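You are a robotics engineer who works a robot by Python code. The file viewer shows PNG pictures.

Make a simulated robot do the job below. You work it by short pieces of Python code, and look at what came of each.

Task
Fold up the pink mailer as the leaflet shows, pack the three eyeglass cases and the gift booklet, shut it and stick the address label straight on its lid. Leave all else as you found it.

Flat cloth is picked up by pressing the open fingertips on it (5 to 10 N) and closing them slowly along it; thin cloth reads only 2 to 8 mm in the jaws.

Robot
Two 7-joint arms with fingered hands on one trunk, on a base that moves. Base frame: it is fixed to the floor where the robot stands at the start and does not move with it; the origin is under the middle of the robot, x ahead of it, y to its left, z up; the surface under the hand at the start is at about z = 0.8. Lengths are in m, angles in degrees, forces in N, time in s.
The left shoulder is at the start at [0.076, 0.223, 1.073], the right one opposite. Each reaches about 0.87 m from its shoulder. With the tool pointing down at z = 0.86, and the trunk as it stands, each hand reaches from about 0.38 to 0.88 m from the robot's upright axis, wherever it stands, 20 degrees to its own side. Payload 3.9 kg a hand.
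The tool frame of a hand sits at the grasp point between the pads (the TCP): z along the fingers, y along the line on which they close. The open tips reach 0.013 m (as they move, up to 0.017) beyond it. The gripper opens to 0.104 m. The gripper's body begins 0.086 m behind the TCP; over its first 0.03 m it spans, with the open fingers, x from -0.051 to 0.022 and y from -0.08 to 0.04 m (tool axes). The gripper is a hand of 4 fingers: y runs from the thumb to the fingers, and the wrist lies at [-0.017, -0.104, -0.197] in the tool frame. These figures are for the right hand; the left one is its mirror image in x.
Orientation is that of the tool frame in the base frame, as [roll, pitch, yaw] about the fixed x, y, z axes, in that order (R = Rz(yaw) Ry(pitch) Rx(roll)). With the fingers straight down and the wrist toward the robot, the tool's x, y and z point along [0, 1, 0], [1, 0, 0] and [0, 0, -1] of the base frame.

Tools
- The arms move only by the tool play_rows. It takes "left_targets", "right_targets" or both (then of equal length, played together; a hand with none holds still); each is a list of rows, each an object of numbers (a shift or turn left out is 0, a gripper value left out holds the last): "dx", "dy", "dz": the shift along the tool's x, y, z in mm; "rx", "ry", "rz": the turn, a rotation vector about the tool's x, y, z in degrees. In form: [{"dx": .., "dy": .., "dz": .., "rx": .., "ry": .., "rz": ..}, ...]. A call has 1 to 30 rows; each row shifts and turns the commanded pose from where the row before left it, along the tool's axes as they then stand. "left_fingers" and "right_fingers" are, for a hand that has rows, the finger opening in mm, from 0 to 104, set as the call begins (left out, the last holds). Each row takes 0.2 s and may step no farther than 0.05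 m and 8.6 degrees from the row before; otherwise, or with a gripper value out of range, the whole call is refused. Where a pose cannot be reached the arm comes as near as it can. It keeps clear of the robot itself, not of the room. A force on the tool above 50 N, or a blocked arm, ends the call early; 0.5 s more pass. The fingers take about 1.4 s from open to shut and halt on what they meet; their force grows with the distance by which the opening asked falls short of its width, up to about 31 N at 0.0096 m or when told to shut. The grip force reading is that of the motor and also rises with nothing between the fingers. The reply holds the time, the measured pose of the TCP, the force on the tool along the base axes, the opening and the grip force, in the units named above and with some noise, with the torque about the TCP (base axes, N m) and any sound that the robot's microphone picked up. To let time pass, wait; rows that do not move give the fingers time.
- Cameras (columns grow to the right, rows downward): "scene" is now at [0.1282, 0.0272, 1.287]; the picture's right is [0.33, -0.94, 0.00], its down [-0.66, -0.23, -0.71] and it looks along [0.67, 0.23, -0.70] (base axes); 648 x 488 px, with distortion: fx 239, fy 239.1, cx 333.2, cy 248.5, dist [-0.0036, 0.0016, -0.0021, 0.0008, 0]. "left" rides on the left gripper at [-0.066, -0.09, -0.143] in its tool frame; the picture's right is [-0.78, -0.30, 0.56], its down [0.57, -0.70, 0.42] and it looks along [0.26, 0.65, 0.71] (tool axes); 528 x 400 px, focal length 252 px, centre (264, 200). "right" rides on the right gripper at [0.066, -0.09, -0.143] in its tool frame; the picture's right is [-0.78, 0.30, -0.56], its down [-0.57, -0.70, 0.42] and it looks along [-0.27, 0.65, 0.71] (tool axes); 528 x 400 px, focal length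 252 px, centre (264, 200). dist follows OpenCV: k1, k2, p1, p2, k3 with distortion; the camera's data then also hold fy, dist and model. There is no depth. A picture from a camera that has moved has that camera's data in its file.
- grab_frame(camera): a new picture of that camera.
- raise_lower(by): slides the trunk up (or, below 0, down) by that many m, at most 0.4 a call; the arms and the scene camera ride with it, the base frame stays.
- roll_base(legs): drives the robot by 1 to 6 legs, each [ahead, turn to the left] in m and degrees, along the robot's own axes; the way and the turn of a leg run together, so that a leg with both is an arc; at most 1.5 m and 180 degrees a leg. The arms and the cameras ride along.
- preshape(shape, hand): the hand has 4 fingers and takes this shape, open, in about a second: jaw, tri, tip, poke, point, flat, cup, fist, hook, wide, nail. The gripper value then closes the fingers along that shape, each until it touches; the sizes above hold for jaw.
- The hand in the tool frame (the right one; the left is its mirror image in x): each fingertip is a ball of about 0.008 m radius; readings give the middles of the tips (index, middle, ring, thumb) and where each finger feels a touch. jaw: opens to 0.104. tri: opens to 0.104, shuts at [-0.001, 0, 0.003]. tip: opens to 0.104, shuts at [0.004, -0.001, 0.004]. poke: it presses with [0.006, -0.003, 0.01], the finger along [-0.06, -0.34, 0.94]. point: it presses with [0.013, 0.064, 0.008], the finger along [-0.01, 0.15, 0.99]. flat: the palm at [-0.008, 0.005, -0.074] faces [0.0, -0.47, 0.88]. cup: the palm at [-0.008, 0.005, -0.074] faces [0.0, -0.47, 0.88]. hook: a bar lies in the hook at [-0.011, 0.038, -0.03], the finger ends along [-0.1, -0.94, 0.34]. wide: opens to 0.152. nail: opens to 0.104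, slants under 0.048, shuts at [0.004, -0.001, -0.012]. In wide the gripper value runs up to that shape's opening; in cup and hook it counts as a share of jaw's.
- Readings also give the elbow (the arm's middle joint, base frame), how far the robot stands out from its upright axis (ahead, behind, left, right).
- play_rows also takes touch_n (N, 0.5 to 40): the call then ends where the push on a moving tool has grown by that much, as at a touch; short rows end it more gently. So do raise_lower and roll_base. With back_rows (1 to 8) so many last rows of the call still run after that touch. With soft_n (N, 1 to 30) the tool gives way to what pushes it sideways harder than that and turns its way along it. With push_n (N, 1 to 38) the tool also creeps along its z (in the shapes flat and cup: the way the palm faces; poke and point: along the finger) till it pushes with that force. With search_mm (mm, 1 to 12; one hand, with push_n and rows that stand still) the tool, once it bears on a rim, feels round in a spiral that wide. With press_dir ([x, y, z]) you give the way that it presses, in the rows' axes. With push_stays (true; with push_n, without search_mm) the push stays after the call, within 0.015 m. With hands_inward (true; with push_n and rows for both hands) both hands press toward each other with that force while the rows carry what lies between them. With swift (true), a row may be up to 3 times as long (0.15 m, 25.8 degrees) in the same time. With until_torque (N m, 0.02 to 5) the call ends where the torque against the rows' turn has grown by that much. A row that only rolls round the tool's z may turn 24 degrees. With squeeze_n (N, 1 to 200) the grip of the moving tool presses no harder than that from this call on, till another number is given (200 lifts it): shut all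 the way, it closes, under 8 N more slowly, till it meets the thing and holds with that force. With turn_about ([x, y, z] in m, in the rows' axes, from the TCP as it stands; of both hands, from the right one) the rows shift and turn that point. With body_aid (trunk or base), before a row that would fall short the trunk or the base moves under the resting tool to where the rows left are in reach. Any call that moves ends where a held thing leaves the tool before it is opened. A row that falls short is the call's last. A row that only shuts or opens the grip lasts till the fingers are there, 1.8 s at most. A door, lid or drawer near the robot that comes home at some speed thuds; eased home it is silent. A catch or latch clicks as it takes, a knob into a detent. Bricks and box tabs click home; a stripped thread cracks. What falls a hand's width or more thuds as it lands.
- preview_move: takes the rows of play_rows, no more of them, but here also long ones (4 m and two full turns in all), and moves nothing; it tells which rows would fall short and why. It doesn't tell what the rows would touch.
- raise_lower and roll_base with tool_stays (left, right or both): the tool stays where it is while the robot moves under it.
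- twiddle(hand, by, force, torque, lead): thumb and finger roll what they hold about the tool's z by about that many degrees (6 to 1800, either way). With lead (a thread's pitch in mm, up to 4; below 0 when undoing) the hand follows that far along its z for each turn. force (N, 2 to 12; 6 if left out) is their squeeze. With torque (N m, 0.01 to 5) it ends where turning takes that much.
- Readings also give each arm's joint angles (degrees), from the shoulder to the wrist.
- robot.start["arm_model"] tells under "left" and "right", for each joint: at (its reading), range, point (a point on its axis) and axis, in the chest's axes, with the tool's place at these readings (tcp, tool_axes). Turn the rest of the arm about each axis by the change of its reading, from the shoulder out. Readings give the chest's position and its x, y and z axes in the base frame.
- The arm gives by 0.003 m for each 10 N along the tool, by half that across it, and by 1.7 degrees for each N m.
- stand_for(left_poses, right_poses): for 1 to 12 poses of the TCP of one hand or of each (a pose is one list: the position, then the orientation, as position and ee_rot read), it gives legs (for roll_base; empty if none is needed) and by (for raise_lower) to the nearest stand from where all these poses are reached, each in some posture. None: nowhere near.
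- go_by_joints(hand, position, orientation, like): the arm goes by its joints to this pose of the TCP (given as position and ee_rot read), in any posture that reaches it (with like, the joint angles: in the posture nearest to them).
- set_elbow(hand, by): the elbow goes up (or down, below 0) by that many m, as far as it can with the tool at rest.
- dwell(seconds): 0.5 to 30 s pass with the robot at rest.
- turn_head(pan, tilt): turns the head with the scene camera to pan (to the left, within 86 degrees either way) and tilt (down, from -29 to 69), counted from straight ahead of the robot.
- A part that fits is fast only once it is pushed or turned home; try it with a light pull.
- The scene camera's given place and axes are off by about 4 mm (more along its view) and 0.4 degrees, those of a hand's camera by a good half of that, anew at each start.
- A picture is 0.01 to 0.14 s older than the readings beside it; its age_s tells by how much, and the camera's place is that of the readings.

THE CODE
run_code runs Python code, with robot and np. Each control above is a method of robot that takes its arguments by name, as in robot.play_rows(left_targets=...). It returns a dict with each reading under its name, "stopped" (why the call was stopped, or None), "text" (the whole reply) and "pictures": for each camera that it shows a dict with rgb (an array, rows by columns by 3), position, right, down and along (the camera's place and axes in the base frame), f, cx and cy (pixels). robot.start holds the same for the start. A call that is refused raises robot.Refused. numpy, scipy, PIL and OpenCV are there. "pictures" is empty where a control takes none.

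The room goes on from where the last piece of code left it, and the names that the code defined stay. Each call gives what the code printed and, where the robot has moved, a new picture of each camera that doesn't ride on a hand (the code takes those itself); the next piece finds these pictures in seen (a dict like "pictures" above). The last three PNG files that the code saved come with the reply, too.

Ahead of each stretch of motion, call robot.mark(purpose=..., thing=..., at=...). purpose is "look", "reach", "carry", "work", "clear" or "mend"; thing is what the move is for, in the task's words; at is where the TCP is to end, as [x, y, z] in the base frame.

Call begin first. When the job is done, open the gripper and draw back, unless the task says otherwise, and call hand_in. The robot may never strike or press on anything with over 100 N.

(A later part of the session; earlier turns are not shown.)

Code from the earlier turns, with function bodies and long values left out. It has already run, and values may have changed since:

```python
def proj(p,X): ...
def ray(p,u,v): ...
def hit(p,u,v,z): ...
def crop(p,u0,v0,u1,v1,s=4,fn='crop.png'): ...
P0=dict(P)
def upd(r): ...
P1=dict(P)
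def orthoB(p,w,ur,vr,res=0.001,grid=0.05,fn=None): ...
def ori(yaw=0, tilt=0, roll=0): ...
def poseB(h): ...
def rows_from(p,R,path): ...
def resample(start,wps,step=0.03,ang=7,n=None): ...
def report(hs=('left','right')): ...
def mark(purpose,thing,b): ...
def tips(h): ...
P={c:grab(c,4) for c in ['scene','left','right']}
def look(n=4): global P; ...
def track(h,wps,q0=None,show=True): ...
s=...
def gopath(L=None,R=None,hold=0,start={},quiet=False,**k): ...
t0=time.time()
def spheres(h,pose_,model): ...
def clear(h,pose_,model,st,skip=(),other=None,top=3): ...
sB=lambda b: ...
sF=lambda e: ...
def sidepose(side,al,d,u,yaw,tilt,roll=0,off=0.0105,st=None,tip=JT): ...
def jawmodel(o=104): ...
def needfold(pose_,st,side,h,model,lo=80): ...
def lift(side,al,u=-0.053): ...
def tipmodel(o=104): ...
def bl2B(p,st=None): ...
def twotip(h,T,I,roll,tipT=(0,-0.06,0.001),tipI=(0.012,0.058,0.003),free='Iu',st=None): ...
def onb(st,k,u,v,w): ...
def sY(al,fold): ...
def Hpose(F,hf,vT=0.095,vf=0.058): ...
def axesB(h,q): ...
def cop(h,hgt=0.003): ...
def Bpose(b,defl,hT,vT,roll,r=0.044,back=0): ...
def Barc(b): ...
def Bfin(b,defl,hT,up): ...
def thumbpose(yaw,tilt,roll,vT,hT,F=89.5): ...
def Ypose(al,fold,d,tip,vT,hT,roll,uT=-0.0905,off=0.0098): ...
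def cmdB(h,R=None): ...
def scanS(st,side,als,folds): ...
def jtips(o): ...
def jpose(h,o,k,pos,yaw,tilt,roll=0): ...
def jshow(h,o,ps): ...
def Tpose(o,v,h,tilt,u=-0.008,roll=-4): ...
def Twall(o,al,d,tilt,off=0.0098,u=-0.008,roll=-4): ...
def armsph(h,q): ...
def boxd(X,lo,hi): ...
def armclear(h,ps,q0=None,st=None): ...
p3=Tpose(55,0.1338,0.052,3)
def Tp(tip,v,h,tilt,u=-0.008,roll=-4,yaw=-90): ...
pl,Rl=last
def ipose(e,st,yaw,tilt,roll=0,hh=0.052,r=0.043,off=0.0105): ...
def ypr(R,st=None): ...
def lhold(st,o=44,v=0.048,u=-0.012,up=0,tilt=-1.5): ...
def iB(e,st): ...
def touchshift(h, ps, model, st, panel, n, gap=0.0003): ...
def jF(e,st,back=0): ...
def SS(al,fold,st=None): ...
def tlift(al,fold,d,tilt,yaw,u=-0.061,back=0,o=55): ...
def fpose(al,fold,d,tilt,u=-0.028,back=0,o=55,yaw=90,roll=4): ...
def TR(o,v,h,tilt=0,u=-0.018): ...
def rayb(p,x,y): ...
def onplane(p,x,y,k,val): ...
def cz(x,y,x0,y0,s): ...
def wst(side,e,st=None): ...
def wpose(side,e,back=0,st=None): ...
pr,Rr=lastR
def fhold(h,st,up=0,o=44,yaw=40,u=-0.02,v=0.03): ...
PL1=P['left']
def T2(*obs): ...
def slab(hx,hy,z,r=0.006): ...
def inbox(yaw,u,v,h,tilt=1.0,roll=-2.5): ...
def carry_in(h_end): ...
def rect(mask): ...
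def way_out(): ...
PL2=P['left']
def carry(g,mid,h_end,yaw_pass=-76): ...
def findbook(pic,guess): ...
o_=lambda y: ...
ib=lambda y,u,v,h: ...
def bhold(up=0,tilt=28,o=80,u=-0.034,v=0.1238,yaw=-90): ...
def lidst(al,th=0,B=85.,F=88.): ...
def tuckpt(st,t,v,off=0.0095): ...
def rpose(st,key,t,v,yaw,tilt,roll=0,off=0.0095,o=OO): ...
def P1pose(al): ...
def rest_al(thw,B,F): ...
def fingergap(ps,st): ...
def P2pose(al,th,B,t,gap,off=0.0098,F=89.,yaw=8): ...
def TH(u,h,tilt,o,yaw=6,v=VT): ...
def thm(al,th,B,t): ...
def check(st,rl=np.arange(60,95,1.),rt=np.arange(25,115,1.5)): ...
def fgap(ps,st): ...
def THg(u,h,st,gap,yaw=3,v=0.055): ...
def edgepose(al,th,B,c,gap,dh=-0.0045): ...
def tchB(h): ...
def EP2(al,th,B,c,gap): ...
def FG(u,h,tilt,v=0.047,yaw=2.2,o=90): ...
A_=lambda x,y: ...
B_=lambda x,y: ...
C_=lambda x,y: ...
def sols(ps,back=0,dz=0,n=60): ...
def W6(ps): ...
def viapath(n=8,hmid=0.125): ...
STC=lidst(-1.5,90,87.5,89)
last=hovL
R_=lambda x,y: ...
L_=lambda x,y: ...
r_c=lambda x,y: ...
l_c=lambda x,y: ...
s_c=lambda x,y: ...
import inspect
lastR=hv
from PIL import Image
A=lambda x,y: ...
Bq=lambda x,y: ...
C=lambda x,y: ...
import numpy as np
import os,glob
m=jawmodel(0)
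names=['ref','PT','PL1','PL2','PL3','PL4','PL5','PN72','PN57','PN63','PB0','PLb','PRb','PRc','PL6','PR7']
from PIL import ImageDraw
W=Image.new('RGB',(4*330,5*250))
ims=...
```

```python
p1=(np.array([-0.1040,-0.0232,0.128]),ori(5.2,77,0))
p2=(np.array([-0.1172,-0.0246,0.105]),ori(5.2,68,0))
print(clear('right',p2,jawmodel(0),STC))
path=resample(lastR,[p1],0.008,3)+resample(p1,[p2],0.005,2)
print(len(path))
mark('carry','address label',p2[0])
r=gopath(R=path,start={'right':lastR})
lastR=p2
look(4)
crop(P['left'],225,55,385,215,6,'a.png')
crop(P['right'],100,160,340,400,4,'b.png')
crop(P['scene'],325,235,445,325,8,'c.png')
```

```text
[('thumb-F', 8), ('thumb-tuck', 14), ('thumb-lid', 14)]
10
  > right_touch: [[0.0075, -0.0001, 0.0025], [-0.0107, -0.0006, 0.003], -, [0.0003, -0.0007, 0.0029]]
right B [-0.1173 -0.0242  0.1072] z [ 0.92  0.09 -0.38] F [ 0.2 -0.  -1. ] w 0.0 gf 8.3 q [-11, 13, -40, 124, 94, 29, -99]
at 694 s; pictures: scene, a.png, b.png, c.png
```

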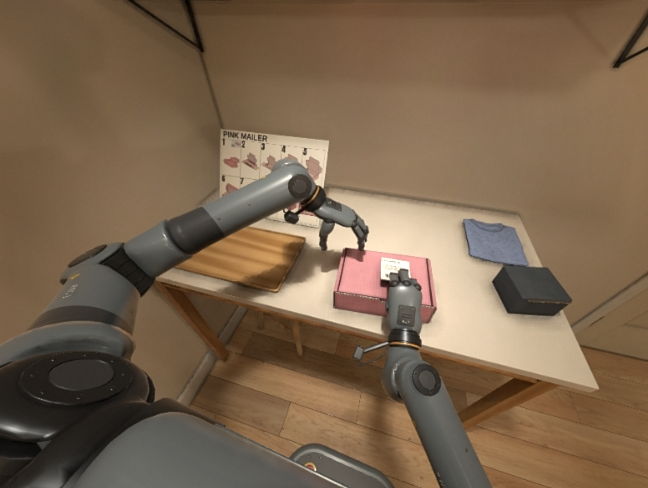

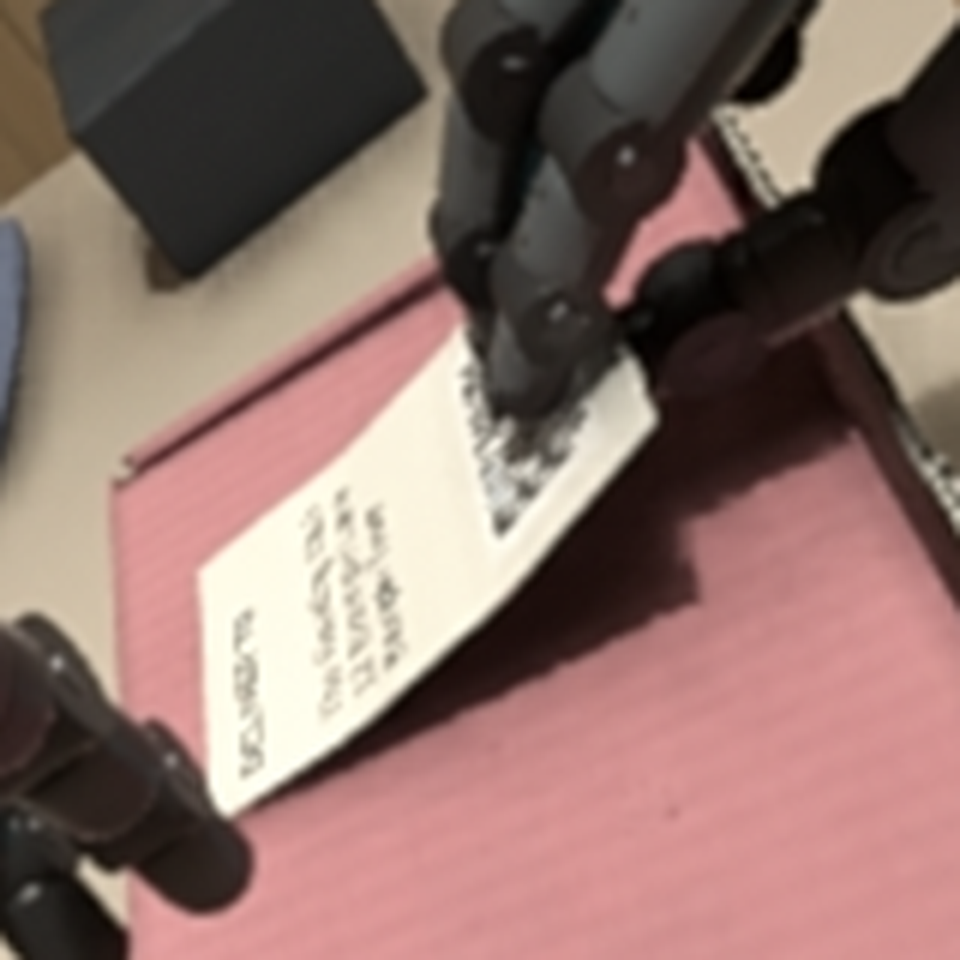

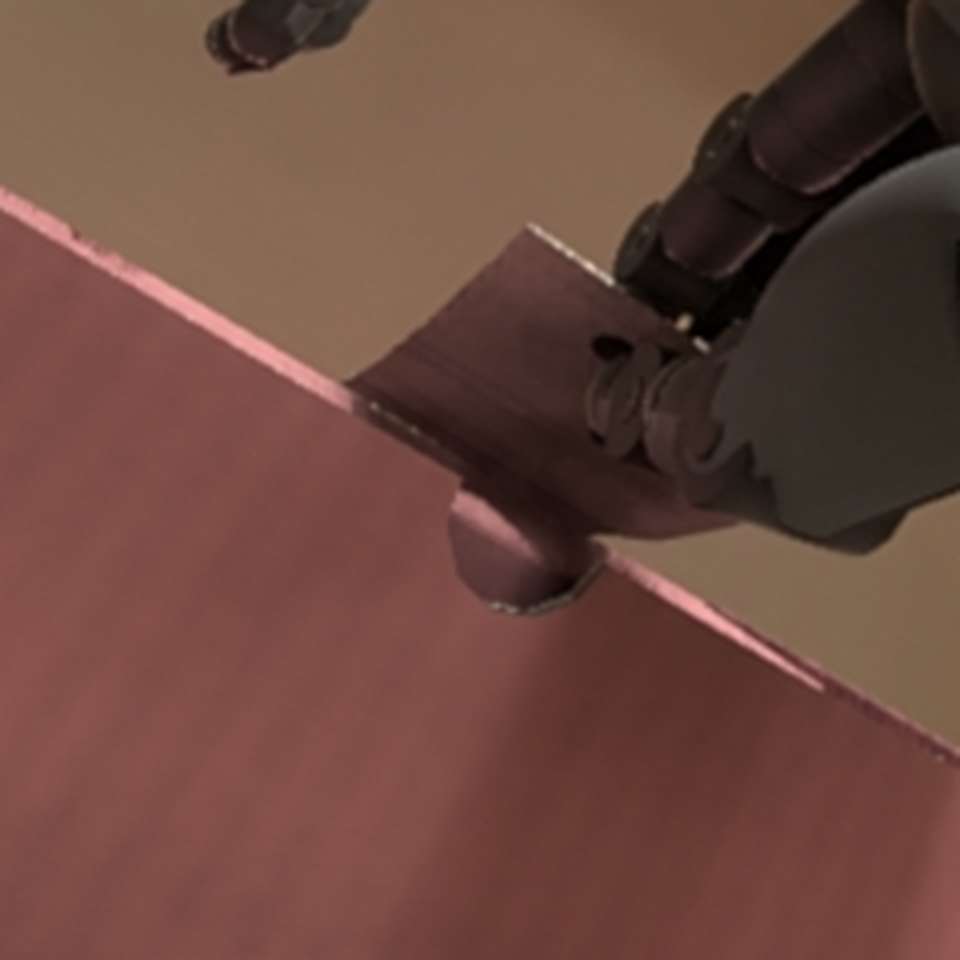

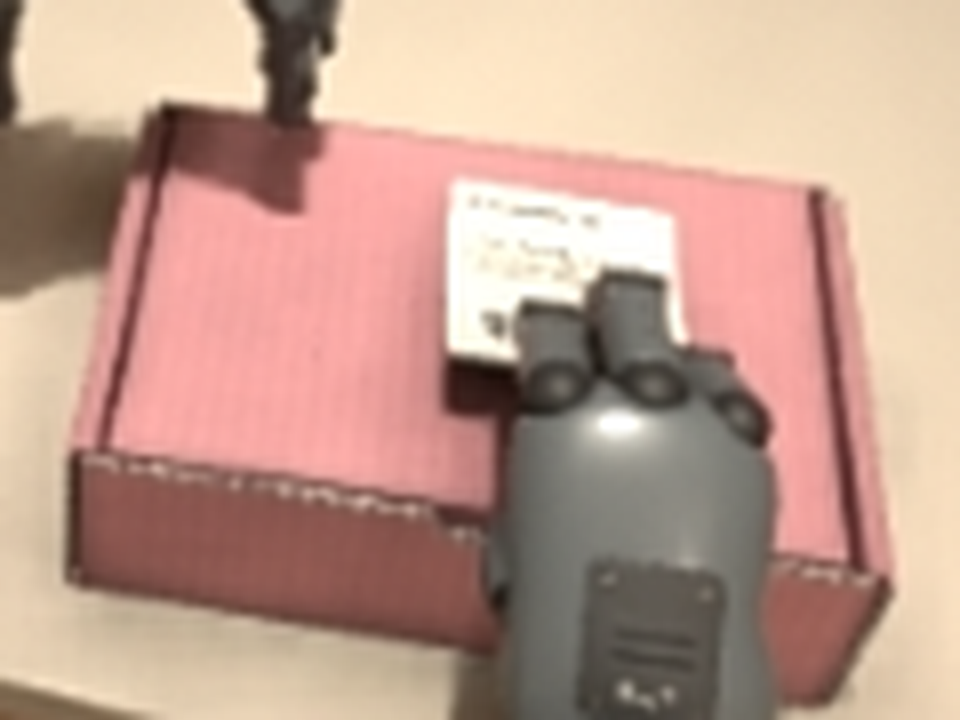

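```python
PA={c:P[c] for c in P}
A=lambda x,y:(PA['left'],*cz(x,y,225,55,6))
Bq=lambda x,y:(PA['right'],*cz(x,y,100,160,4))
C=lambda x,y:(PA['scene'],*cz(x,y,325,235,8))
fl=T2(A(226,818),C(453,179)); fr=T2(A(196,574),C(675,214)); nl=T2(A(660,420),Bq(529,226),C(447,355))
print('far edge heading',np.degrees(np.arctan2(*(fl-fr)[[1,0]]))-90,np.linalg.norm(fl-fr), (fl+fr)/2)
print('left edge heading',np.degrees(np.arctan2(*(fl-nl)[[1,0]])),np.linalg.norm(fl-nl))
orthoB(PA['left'],0.0765,(-0.2,0.05),(-0.17,0.17),0.0003,grid=0.05,fn='a.png')
orthoB(PA['scene'],0.0765,(-0.2,0.05),(-0.17,0.17),0.0003,grid=0.05,fn='b.png')
```

```text
[-0.0272  0.0179  0.0802] [[-0.9, -0.2], [-0.1, 0.3]]
[-0.0178 -0.0592  0.0758] [[-0.1, -0.0], [0.0, 0.0]]
[-0.1314  0.0108  0.1128] [[0.2, 0.2], [0.4, 0.1], [-0.0, -0.1]]
far edge heading 6.894855123120351 0.07773574060018384 [-0.02250823 -0.02064886  0.07796154]
left edge heading 3.895204968170376 0.10944164417022956
at 694 s; pictures: a.png, b.png
```

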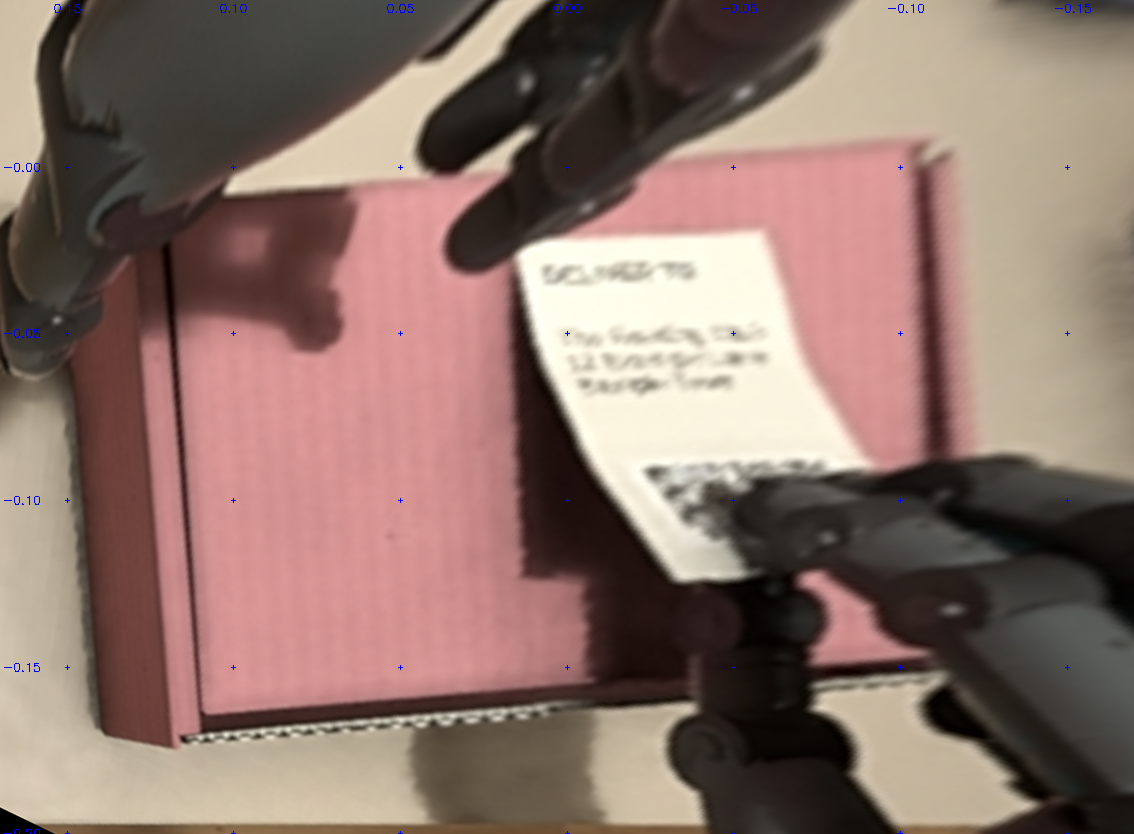

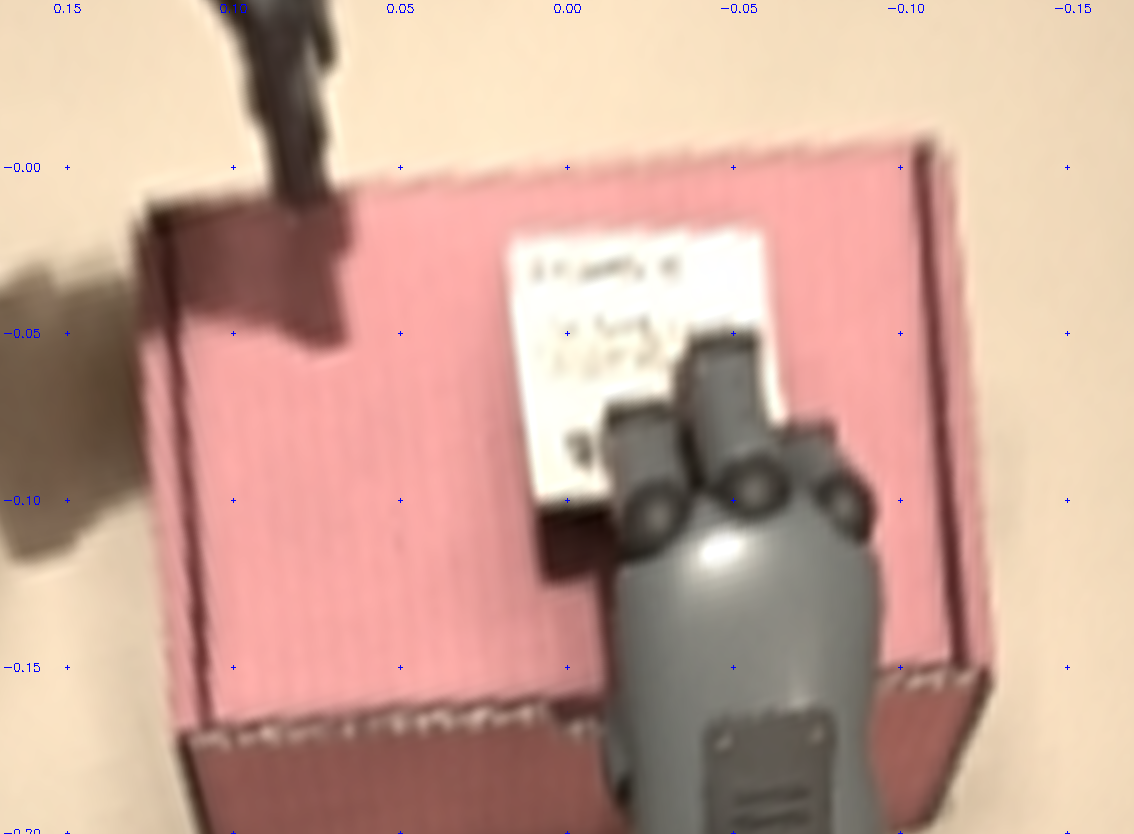

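```python
import cv2
from scipy.ndimage import map_coordinates, gaussian_filter
look(10)
PA={c:P[c] for c in P}
print({k:(v if k!='rgb' else None) for k,v in PA['scene'].items()})
c13,s13=np.cos(np.radians(13)),np.sin(np.radians(13))
RB_=np.array([[c13,-s13,0],[s13,c13,0],[0,0,1]]);OB_=np.array([0.670,0.1315,0.8])
def edgefit(p,a,b,ch=1,hw=3.0,n=25,sgn=None):
    img=p['rgb'].astype(float)
    g=img[...,ch] if ch>=0 else img.mean(2)
    a=np.array(a,float);b=np.array(b,float);d=(b-a)/np.linalg.norm(b-a);nn=np.array([-d[1],d[0]])
    pts=[]
    for t in np.linspace(0,1,n):
        c=a+(b-a)*t; s=np.arange(-hw,hw+.01,0.1)
        pr=map_coordinates(g,[c[1]+s*nn[1],c[0]+s*nn[0]],order=3)
        gr=np.gradient(pr)
        gr=np.abs(gr) if sgn is None else np.clip(gr*sgn,0,None)
        w=np.clip(gr-0.5*gr.max(),0,None)
        pts.append(c+nn*(s*w).sum()/w.sum())
    pts=np.array(pts);m=pts.mean(0);U,S_,V=np.linalg.svd(pts-m);dd=V[0]*np.sign(V[0]@d)
    L=np.linalg.norm(b-a)/2
    return m-dd*L,m+dd*L,np.std((pts-m)@V[1])
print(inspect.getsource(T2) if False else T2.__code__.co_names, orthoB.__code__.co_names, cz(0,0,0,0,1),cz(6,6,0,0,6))
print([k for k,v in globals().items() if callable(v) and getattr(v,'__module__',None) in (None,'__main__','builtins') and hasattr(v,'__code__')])
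```

```text
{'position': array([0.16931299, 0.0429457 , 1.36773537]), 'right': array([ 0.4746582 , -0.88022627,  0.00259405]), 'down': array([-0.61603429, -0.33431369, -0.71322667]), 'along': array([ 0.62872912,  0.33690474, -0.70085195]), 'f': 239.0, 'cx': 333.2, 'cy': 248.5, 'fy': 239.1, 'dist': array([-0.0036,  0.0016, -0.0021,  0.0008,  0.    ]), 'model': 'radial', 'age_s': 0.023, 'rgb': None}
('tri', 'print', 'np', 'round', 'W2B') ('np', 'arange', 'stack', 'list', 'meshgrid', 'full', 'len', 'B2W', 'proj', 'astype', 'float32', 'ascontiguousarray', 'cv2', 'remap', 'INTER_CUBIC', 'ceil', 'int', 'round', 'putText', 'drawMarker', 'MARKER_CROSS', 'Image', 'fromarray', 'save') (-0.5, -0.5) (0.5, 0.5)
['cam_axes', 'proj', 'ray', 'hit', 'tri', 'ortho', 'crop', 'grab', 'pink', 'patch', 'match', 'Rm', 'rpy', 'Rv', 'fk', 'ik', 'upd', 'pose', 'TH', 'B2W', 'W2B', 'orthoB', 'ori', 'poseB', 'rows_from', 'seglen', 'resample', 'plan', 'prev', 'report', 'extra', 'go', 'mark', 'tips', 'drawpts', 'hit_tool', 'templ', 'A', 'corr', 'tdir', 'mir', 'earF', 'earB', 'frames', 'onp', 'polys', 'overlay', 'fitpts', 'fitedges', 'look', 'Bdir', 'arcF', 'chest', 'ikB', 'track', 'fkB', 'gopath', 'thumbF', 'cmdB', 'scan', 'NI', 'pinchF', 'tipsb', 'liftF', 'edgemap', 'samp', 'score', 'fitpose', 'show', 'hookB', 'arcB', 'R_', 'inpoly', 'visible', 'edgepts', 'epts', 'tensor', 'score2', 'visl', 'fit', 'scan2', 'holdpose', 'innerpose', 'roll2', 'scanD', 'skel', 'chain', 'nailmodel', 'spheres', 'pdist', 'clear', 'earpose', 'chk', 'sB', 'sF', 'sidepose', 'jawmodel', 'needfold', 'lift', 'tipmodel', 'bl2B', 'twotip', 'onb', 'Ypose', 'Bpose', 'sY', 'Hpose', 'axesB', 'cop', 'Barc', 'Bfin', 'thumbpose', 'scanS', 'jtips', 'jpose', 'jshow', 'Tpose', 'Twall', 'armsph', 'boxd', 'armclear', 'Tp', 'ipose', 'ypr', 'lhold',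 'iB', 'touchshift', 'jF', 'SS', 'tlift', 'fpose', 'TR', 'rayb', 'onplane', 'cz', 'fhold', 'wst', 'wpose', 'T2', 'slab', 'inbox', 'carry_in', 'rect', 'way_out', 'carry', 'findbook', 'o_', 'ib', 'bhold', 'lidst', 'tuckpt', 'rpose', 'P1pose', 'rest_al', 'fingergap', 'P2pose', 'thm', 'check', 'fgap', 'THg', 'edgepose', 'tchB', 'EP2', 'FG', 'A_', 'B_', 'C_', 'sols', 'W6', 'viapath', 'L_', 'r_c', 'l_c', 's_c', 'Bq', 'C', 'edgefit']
at 694 s; pictures: none, as the robot has not moved
```

```python
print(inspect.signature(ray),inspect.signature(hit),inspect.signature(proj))
def rB(p,xy):
    d=ray(p,xy[0],xy[1]); 
    if isinstance(d,tuple): d=d[-1]
    return RB_.T@np.array(d)
def cB(p): return RB_.T@(np.array(p['position'])-OB_)
def onw(p,xy,w):
    d=rB(p,xy);c=cB(p);return c+d*(w-c[2])/d[2]
def pj(p,b): 
    q=proj(p,RB_@np.array(b)+OB_); return np.array(q).ravel()[:2]
def line2(e1,e2):
    ns=[]
    for p,(a,b,s) in (e1,e2):
        n=np.cross(rB(p,a),rB(p,b));ns.append(n/np.linalg.norm(n))
    d=np.cross(*ns);return d/np.linalg.norm(d),np.degrees(np.arccos(abs(ns[0]@ns[1])))
L,Sn=PA['left'],PA['scene']
def head(p,a,b,w,**k):
    e=edgefit(p,pj(p,a),pj(p,b),**k); e=edgefit(p,e[0],e[1],hw=2,**{x:y for x,y in k.items() if x!='hw'})
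    A_,B_=onw(p,e[0],w),onw(p,e[1],w)
    print(np.round(A_,4),np.round(B_,4),'dir %.2f'%np.degrees(np.arctan2(*(B_-A_)[[1,0]])),'rms %.2f'%e[2])
    return (p,e)
print('far edge');e1=head(L,(-0.0195,-0.054,0.0765),(-0.022,0.008,0.0765),0.0765);e2=head(Sn,(-0.0195,-0.054,0.0765),(-0.022,0.010,0.0765),0.0765)
d,an=line2(e1,e2);d*=np.sign(d[1]);print(d,an,np.degrees(np.arctan2(d[1],d[0]))-90,np.degrees(np.arcsin(d[2])))
print('back edge');e1=head(L,(0.0075,-0.1,0.0765),(0.002,-0.035,0.0765),0.0765);e2=head(Sn,(0.0075,-0.1,0.0765),(-0.005,0.06,0.0765),0.0765)
d,an=line2(e1,e2);d*=np.sign(d[1]);print(d,an,np.degrees(np.arctan2(d[1],d[0]))-90,np.degrees(np.arcsin(d[2])))
print('scene: label left edge');e=head(Sn,(-0.095,0.0098,0.0765),(-0.028,0.0165,0.0765),0.0765)
print('scene: lid left slit');e=head(Sn,(-0.16,0.1085,0.0765),(-0.03,0.1185,0.0765),0.0765,sgn=1)
print(cB(Sn),cB(L))
```

```text
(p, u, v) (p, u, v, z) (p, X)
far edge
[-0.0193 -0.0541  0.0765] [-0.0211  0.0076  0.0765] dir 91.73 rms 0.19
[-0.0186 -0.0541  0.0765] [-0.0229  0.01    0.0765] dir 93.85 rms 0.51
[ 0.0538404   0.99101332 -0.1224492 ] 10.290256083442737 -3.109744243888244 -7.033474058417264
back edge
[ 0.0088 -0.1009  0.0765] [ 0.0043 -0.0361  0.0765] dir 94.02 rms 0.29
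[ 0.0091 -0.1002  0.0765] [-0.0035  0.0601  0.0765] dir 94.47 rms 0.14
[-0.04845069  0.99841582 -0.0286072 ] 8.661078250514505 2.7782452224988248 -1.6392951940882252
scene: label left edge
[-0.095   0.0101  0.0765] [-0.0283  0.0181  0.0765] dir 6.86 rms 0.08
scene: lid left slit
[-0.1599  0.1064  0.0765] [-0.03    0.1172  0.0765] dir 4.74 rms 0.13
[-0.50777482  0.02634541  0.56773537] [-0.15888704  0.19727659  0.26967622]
at 694 s; pictures: none, as the robot has not moved
```

```python
print(np.round(jtips(36),4)); print(np.round(jtips(0),4))
print(last[0], np.round(last[1],3))
yl=4.7-90
t0=(np.array([-0.046,0.030,0.126]),ori(-81,2,0))
t1=(np.array([-0.042,-0.0195,0.112]),ori(yl,0,0))
t2=(np.array([-0.042,-0.0195,0.099]),ori(yl,0,0))
pl=resample(last,[t0,t1],0.022,4)+resample(t1,[t2],0.007,4)
p3=(np.array([-0.1152,-0.0244,0.1045]),ori(6.7,68,0))
pr=resample(lastR,[p3],n=3)+[p3]*(len(pl)-3)
print(len(pl),len(pr))
rowsL=rows_from(last[0],last[1],pl+resample(t2,[(np.array([-0.042,-0.0195,0.09]),t2[1]),(np.array([-0.125,-0.0263,0.088]),t2[1])],0.02,4))
print(robot.preview_move(left_targets=rowsL)['text'][:400])
# hand-to-hand distance at the tack pose
def cloud(h,po,o):
    s=spheres(h,po,jawmodel(o)); return s
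s=cloud('left',t2,36); print(type(s), s[:2] if isinstance(s,list) else [np.shape(x) for x in s])
```

```text
Traceback (most recent call last):
  File "code276", line 1, in <module>
    print(np.round(jtips(36),4)); print(np.round(jtips(0),4))
          ~~~~~~~~^^^^^^^^^^^^^
TypeError: unsupported operand type(s) for *: 'dict' and 'float'
at 694 s; pictures: none, as the robot has not moved
```

```python
print(jtips(36)); print(jtips(0))
print(last[0], np.round(last[1],3))
yl=4.7-90
t0=(np.array([-0.046,0.030,0.126]),ori(-81,2,0))
t1=(np.array([-0.042,-0.0195,0.112]),ori(yl,0,0))
t2=(np.array([-0.042,-0.0195,0.099]),ori(yl,0,0))
pl=resample(last,[t0,t1],0.022,4)+resample(t1,[t2],0.007,4)
p3=(np.array([-0.1152,-0.0244,0.1045]),ori(6.7,68,0))
pr=resample(lastR,[p3],n=3)+[p3]*(len(pl)-3)
print(len(pl),len(pr))
rowsL=rows_from(last[0],last[1],pl+resample(t2,[(np.array([-0.042,-0.0195,0.09]),t2[1]),(np.array([-0.125,-0.0263,0.088]),t2[1])],0.02,4))
print(robot.preview_move(left_targets=rowsL)['text'][:400])
s=spheres('left',t2,jawmodel(36)); print(type(s), s[:2] if isinstance(s,list) else [np.shape(x) for x in s])
```

```text
{'T': array([ 0.        , -0.02613462,  0.002     ]), 'I': array([0.00873077, 0.02565385, 0.0035    ]), 'M': array([-0.011     ,  0.02582692,  0.004     ]), 'R': array([-0.03173077,  0.02582692,  0.        ])}
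{'T': array([ 0.   , -0.009,  0.002]), 'I': array([0.007 , 0.008 , 0.0035]), 'M': array([-0.011,  0.008,  0.004]), 'R': array([-0.03 ,  0.008,  0.   ])}
[-0.06213707  0.11567706  0.135     ] [[ 0.956  0.292  0.02 ]
 [ 0.292 -0.954 -0.067]
 [ 0.     0.07  -0.998]]
9 9
every row is in reach
left fingertips at the last pose, as now bent (base frame): [[0.555, 0.035, 0.881], [0.576, 0.041, 0.881], [0.598, 0.048, 0.884], [0.536, 0.13, 0.882]]
<class 'tuple'> [(57, 3), (57,), (57,)]
at 694 s; pictures: scene
```

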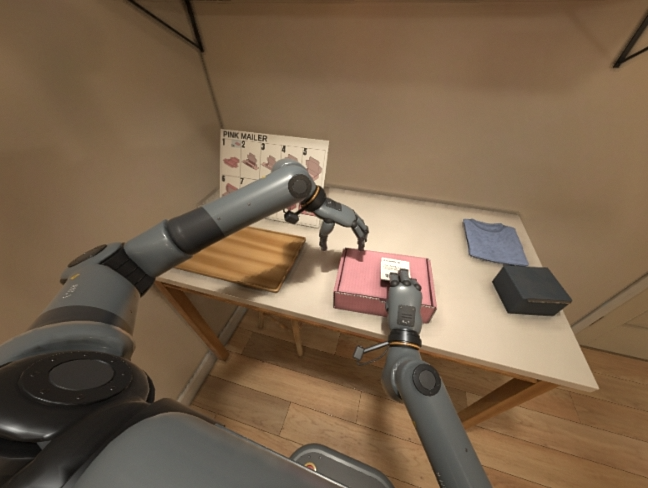

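```python
sL=poseB('left'); print(sL[0], np.round(sL[1],3))
pl=resample(sL,[t0,t1],0.022,4)+resample(t1,[t2],0.007,4)
pr=resample(lastR,[p3],n=3)+[p3]*(len(pl)-3)
a=spheres('right',p3,jawmodel(0))
dm=[]
for po in pl:
    b=spheres('left',po,jawmodel(60))
    dm.append((np.linalg.norm(a[0][:,None]-b[0][None],axis=2)-a[1][:,None]-b[1][None]).min())
print(np.round(dm,3))
assert min(dm)>0.012
mark('reach','address label',t2[0])
r=gopath(L=pl,R=pr,start={'left':sL,'right':lastR},left_fingers=36)
last=t2;lastR=p3
look(6)
orthoB(P['scene'],0.0765,(-0.2,0.05),(-0.17,0.17),0.0004,grid=0.05,fn='a.png')
orthoB(P['left'],0.0765,(-0.2,0.05),(-0.17,0.17),0.0004,grid=0.05,fn='b.png')
Image.fromarray(P['left']['rgb'].astype(np.uint8)).resize((1056,800),Image.LANCZOS).save('c.png')
print(tips('left'))
```

```text
[-0.06386773  0.12209307  0.1333    ] [[ 0.955  0.295  0.019]
 [ 0.296 -0.953 -0.067]
 [-0.002  0.07  -0.998]]
[0.08  0.065 0.053 0.046 0.045 0.042 0.044 0.044 0.044]
  > right_touch: [[0.0072, 0.0, 0.0034], [-0.011, -0.0014, 0.0026], -, [-0.0001, -0.0002, 0.0032]]
left B [-0.0426 -0.0195  0.0979] z [-0. -0. -1.] F [ 0.3 -0.1  0.6] w 0.0352 gf 0.1 q [55, 38, -46, 91, 83, -70, -30]
right B [-0.1151 -0.0256  0.1046] z [ 0.92  0.1  -0.38] F [ 0.2 -0.  -0.2] w 0.0 gf 7.5 q [-10, 14, -39, 124, 96, 28, -99]
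[[-0.04936564 -0.04567569  0.09436005]
 [-0.02998073 -0.04348029  0.09412497]
 [-0.00902398 -0.04325783  0.0966911 ]
 [-0.04540321  0.007428    0.09455376]]
at 696 s; pictures: scene, a.png, b.png, c.png
```

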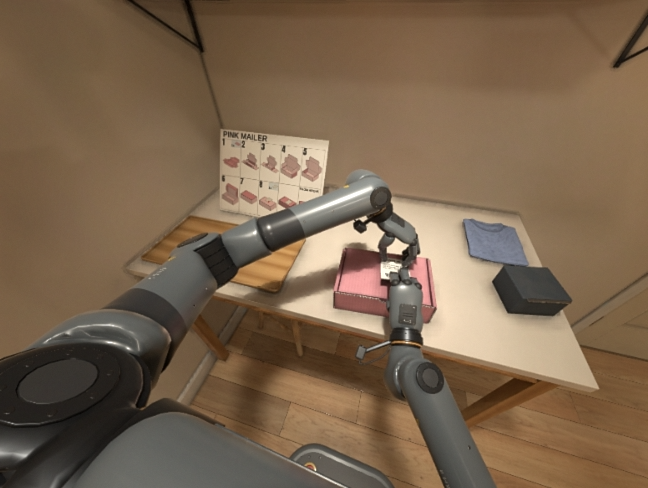

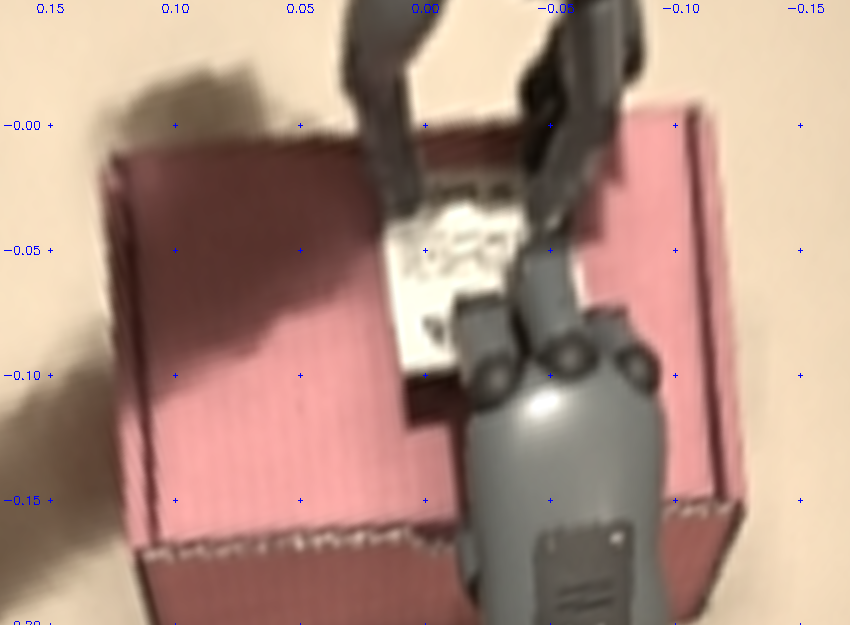

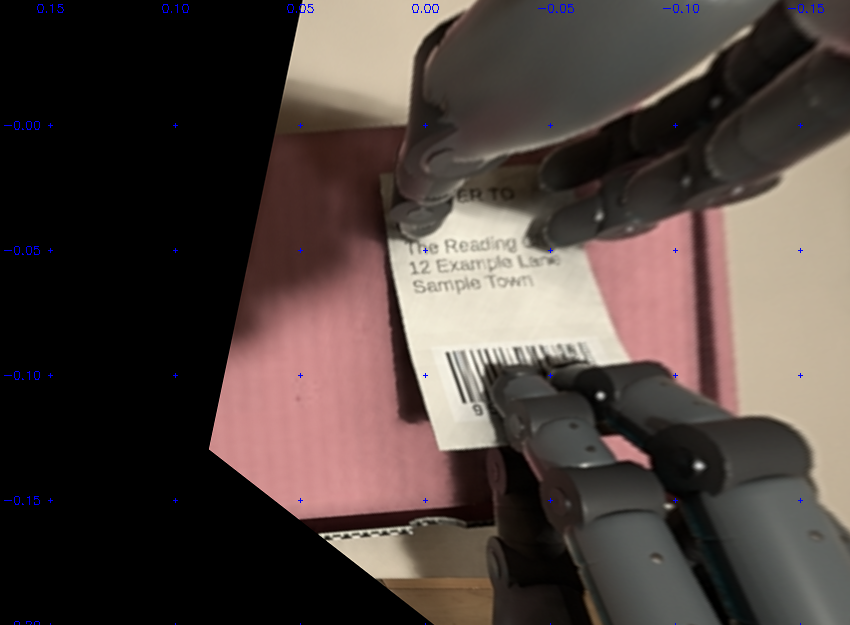

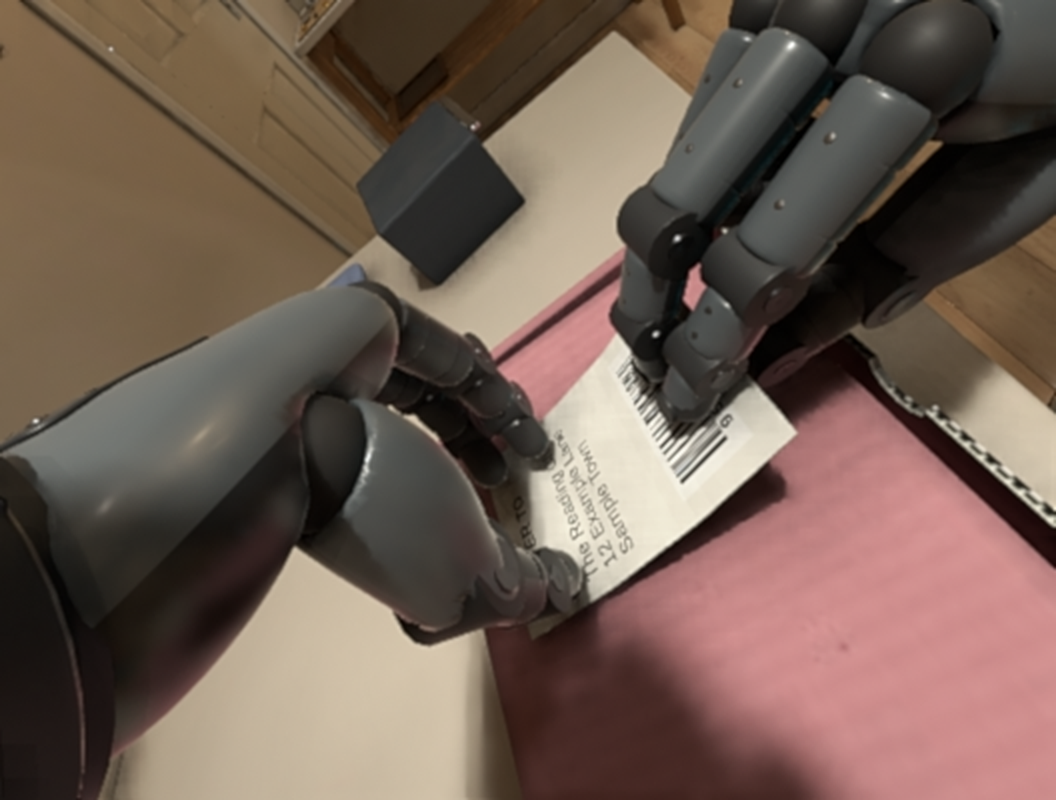

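```python
mark('work','address label',(-0.042,-0.0195,0.088))
r=robot.play_rows(left_targets=[dict(dz=4),dict(dz=3)]+[{}]*6,push_n=7,push_stays=True)
upd(r);report();print(r['stopped'])
print(r['text'][:900])
print(np.round(tips('left'),4))
look(4)
Image.fromarray(P['left']['rgb'].astype(np.uint8)).resize((1056,800),Image.LANCZOS).save('c.png')
orthoB(P['left'],0.0755,(-0.2,0.05),(-0.17,0.17),0.0004,grid=0.05,fn='b.png')
```

```text
left B [-0.0413 -0.0201  0.088 ] z [ 0.  0. -1.] F [ 0.1 -0.1  7.7] w 0.0363 gf 0.2 q [55, 37, -46, 91, 82, -69, -30]
right B [-0.1154 -0.0251  0.1049] z [ 0.92  0.1  -0.37] F [ 1.5  1.9 -1. ] w 0.0 gf 8.3 q [-10, 14, -39, 124, 96, 28, -99]
None
t: 697.5
left_position: [0.6347, 0.1026, 0.888]
left_ee_rot: [180.0, -0.1, 17.7]
left_force: [0.1, -0.1, 7.7]
left_mean force: [-0.06, 0.32, 7.45]
left_still pressing with: 7
left_moment: [0.09, -0.01, -0.04]
left_grip_width: 0.0363
left_gripper_force: 0.2
left_shape: jaw
left_fingertips: [[-0.0089, 0.0255, 0.0036], [0.0109, 0.0256, 0.0044], [0.0315, 0.0264, 0.0012], [-0.0006, -0.0271, 0.0033]]
left_touch: [-, [0.0156, 0.0239, 0.0118], -, [-0.0034, -0.0316, 0.0123]]
left_joint angles: [54.6, 37.0, -46.4, 90.6, 82.5, -69.2, -30.1]
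left_elbow: [0.3117, 0.3789, 1.0477]
right_position: [0.5636, 0.0811, 0.9049]
right_ee_rot: [112.0, 0.0, 109.5]
right_force: [1.0, 2.2, -1.0]
right_mean force: [0.89, 0.81, -0.51]
right_moment: [0.01, -0.02, 0.02]
right_grip_width: 0.0
right_gripper_force: 8.3
right_shape: tri
right_fingertips: [[0.0074, 0.0051, 0.0033], [-0.011, 0.0052, 0.0033], [-0.0301, -0.00
[[-0.0481 -0.0463  0.0844]
 [-0.0283 -0.0448  0.0836]
 [-0.0077 -0.0439  0.0869]
 [-0.0441  0.0068  0.0847]]
at 698 s; pictures: scene, c.png, b.png
```

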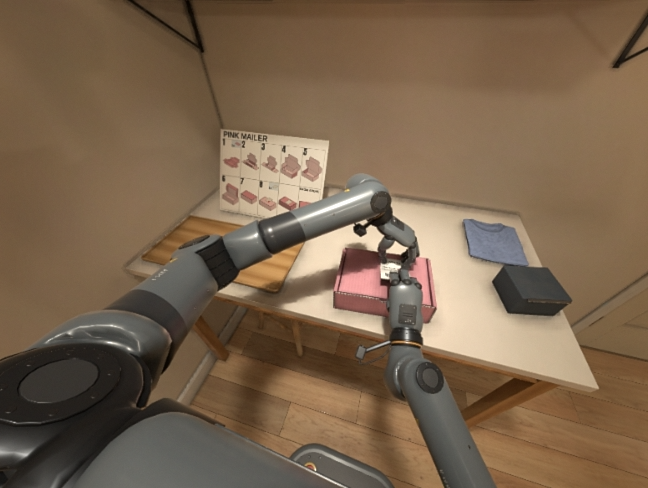

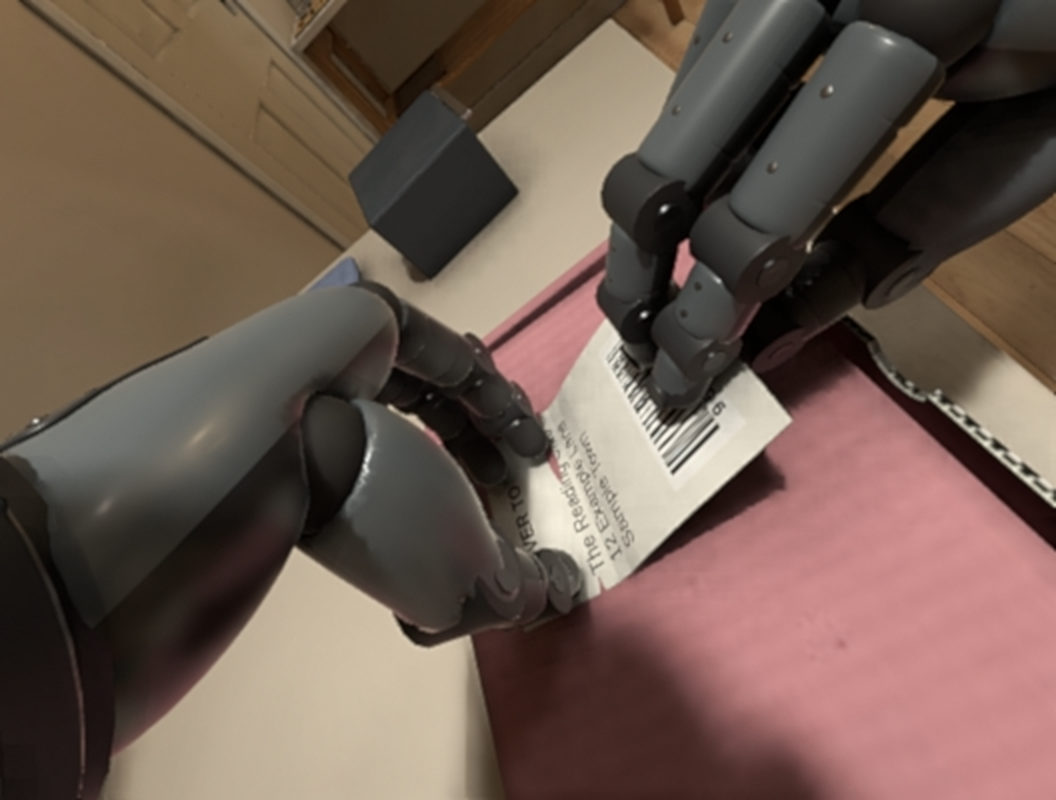

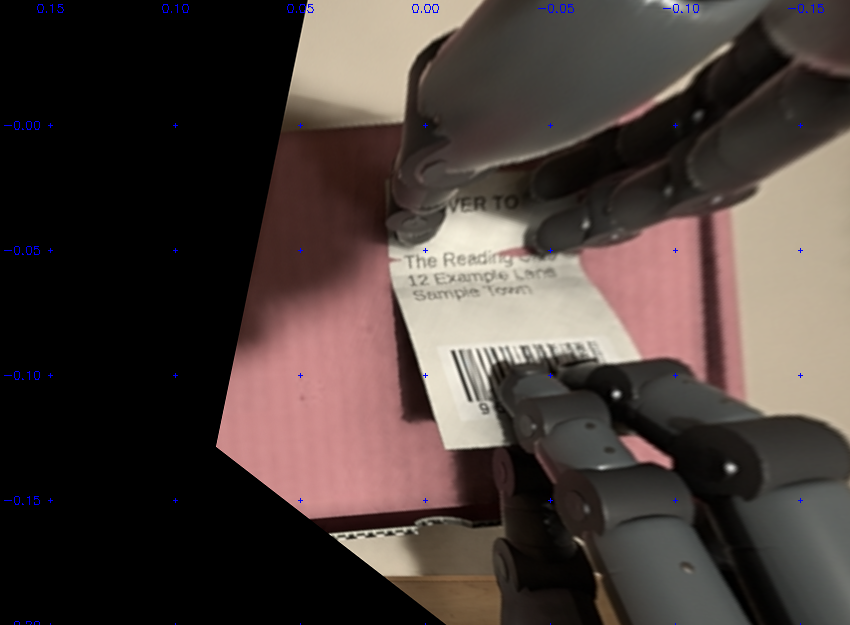

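```python
bu=np.array([np.cos(np.radians(6.7)),np.sin(np.radians(6.7)),0])
w1=(p3[0]-bu*0.012+[0,0,0.002],ori(6.7,68,0))
w2=(p3[0]-bu*0.035+[0,0,0.007],ori(6.7,67,0))
w3=(p3[0]-bu*0.06+[0,-0.012,0.022],ori(7,64,0))
w4=(np.array([-0.19,-0.12,0.16]),ori(10,55,0))
w5=(np.array([-0.18,-0.22,0.18]),ori(12,48,0))
for w in (p3,w1,w2,w3,w4,w5): print(clear('right',w,jawmodel(14),STC))
pr=resample(p3,[w1,w2],0.009,4)+resample(w2,[w3],0.015,4)+resample(w3,[w4,w5],0.03,4)
print(len(pr)); print(robot.preview_move(right_targets=rows_from(p3[0],p3[1],pr))['text'][:300])
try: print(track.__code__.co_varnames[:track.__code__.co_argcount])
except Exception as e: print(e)
```

```text
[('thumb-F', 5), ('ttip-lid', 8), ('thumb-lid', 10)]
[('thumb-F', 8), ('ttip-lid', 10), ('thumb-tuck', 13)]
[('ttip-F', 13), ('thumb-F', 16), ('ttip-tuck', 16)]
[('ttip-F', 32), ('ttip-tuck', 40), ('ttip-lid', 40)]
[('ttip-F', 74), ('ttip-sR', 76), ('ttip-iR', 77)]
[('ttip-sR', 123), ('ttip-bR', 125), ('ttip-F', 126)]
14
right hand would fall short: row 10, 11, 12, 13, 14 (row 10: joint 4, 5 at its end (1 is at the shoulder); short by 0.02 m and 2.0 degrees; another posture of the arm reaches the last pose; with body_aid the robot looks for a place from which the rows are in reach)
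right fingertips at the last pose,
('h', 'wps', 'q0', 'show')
at 698 s; pictures: scene
```

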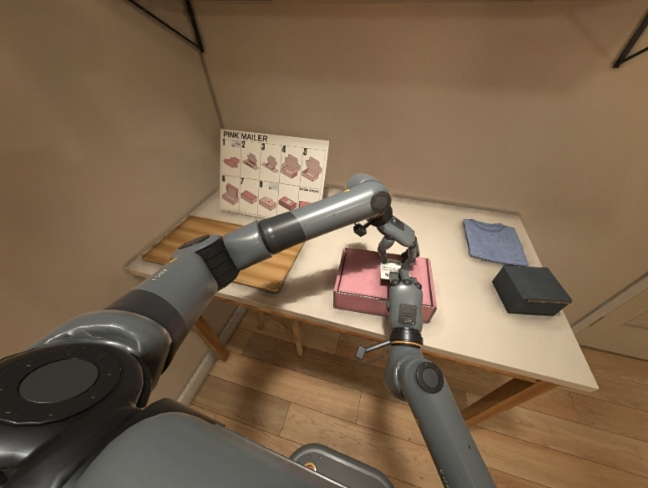

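```python
w3=(p3[0]-bu*0.048+[0,-0.016,0.018],ori(8,66,0))
opts={'a':[(np.array([-0.155,-0.10,0.15]),ori(10,64,0)),(np.array([-0.13,-0.23,0.18]),ori(14,60,0))],
'b':[(np.array([-0.155,-0.10,0.15]),ori(14,64,0)),(np.array([-0.14,-0.23,0.18]),ori(26,58,0))],
'c':[(np.array([-0.15,-0.10,0.15]),ori(12,66,0)),(np.array([-0.12,-0.24,0.18]),ori(20,66,0))]}
for k,o in opts.items():
    pr=resample(p3,[w1,w2],0.009,4)+resample(w2,[w3],0.013,4)+resample(w3,o,0.03,4)
    print(k,len(pr),robot.preview_move(right_targets=rows_from(p3[0],p3[1],pr))['text'][:200].split('\n')[0])
    print([clear('right',w,jawmodel(14),STC,top=1) for w in pr[3:9]])
```

```text
a 13 every row is in reach
[[('ttip-F', 13)], [('ttip-F', 17)], [('ttip-F', 24)], [('ttip-F', 36)], [('ttip-F', 48)], [('ttip-F', 56)]]
b 13 every row is in reach
[[('ttip-F', 13)], [('ttip-F', 17)], [('ttip-F', 24)], [('ttip-F', 36)], [('ttip-F', 48)], [('ttip-F', 56)]]
c 13 every row is in reach
[[('ttip-F', 13)], [('ttip-F', 17)], [('ttip-F', 24)], [('ttip-F', 36)], [('ttip-F', 49)], [('ttip-iR', 56)]]
at 698 s; pictures: scene
```

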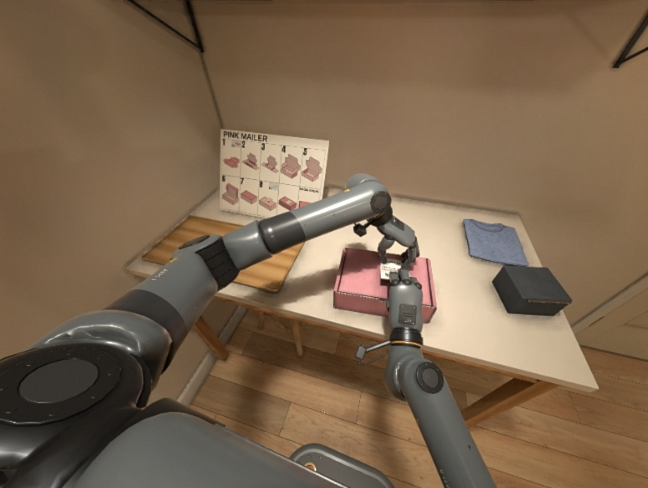

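```python
mark('clear','address label',w2[0])
pr=[p3,p3]+resample(p3,[w1,w2],0.009,4)
r=gopath(R=pr,start={'right':lastR},right_fingers=12)
lastR=w2
print([l for l in r['text'].split('\n') if 'press' in l or 'touch' in l or 'sound' in l])
look(4)
Image.fromarray(P['left']['rgb'].astype(np.uint8)).resize((1056,800),Image.LANCZOS).save('c.png')
orthoB(P['left'],0.075,(-0.2,0.05),(-0.17,0.17),0.0004,grid=0.05,fn='b.png')
```

```text
> left_still pressing with: 7
  > left_touch: [[-0.0136, 0.0267, 0.0127], [0.0158, 0.0232, 0.0133], -, -]
  > right_touch: [-, -, -, [-0.0015, -0.0069, 0.002]]
right B [-0.1507 -0.028   0.1126] z [ 0.91  0.11 -0.39] F [ 0.6  0.6 -0.4] w 0.0129 gf 0.0 q [-16, 17, -40, 131, 97, 28, -102]
['left_still pressing with: 7', 'left_touch: [[-0.0136, 0.0267, 0.0127], [0.0158, 0.0232, 0.0133], -, -]', 'right_touch: [-, -, -, [-0.0015, -0.0069, 0.002]]']
at 701 s; pictures: scene, c.png, b.png
```

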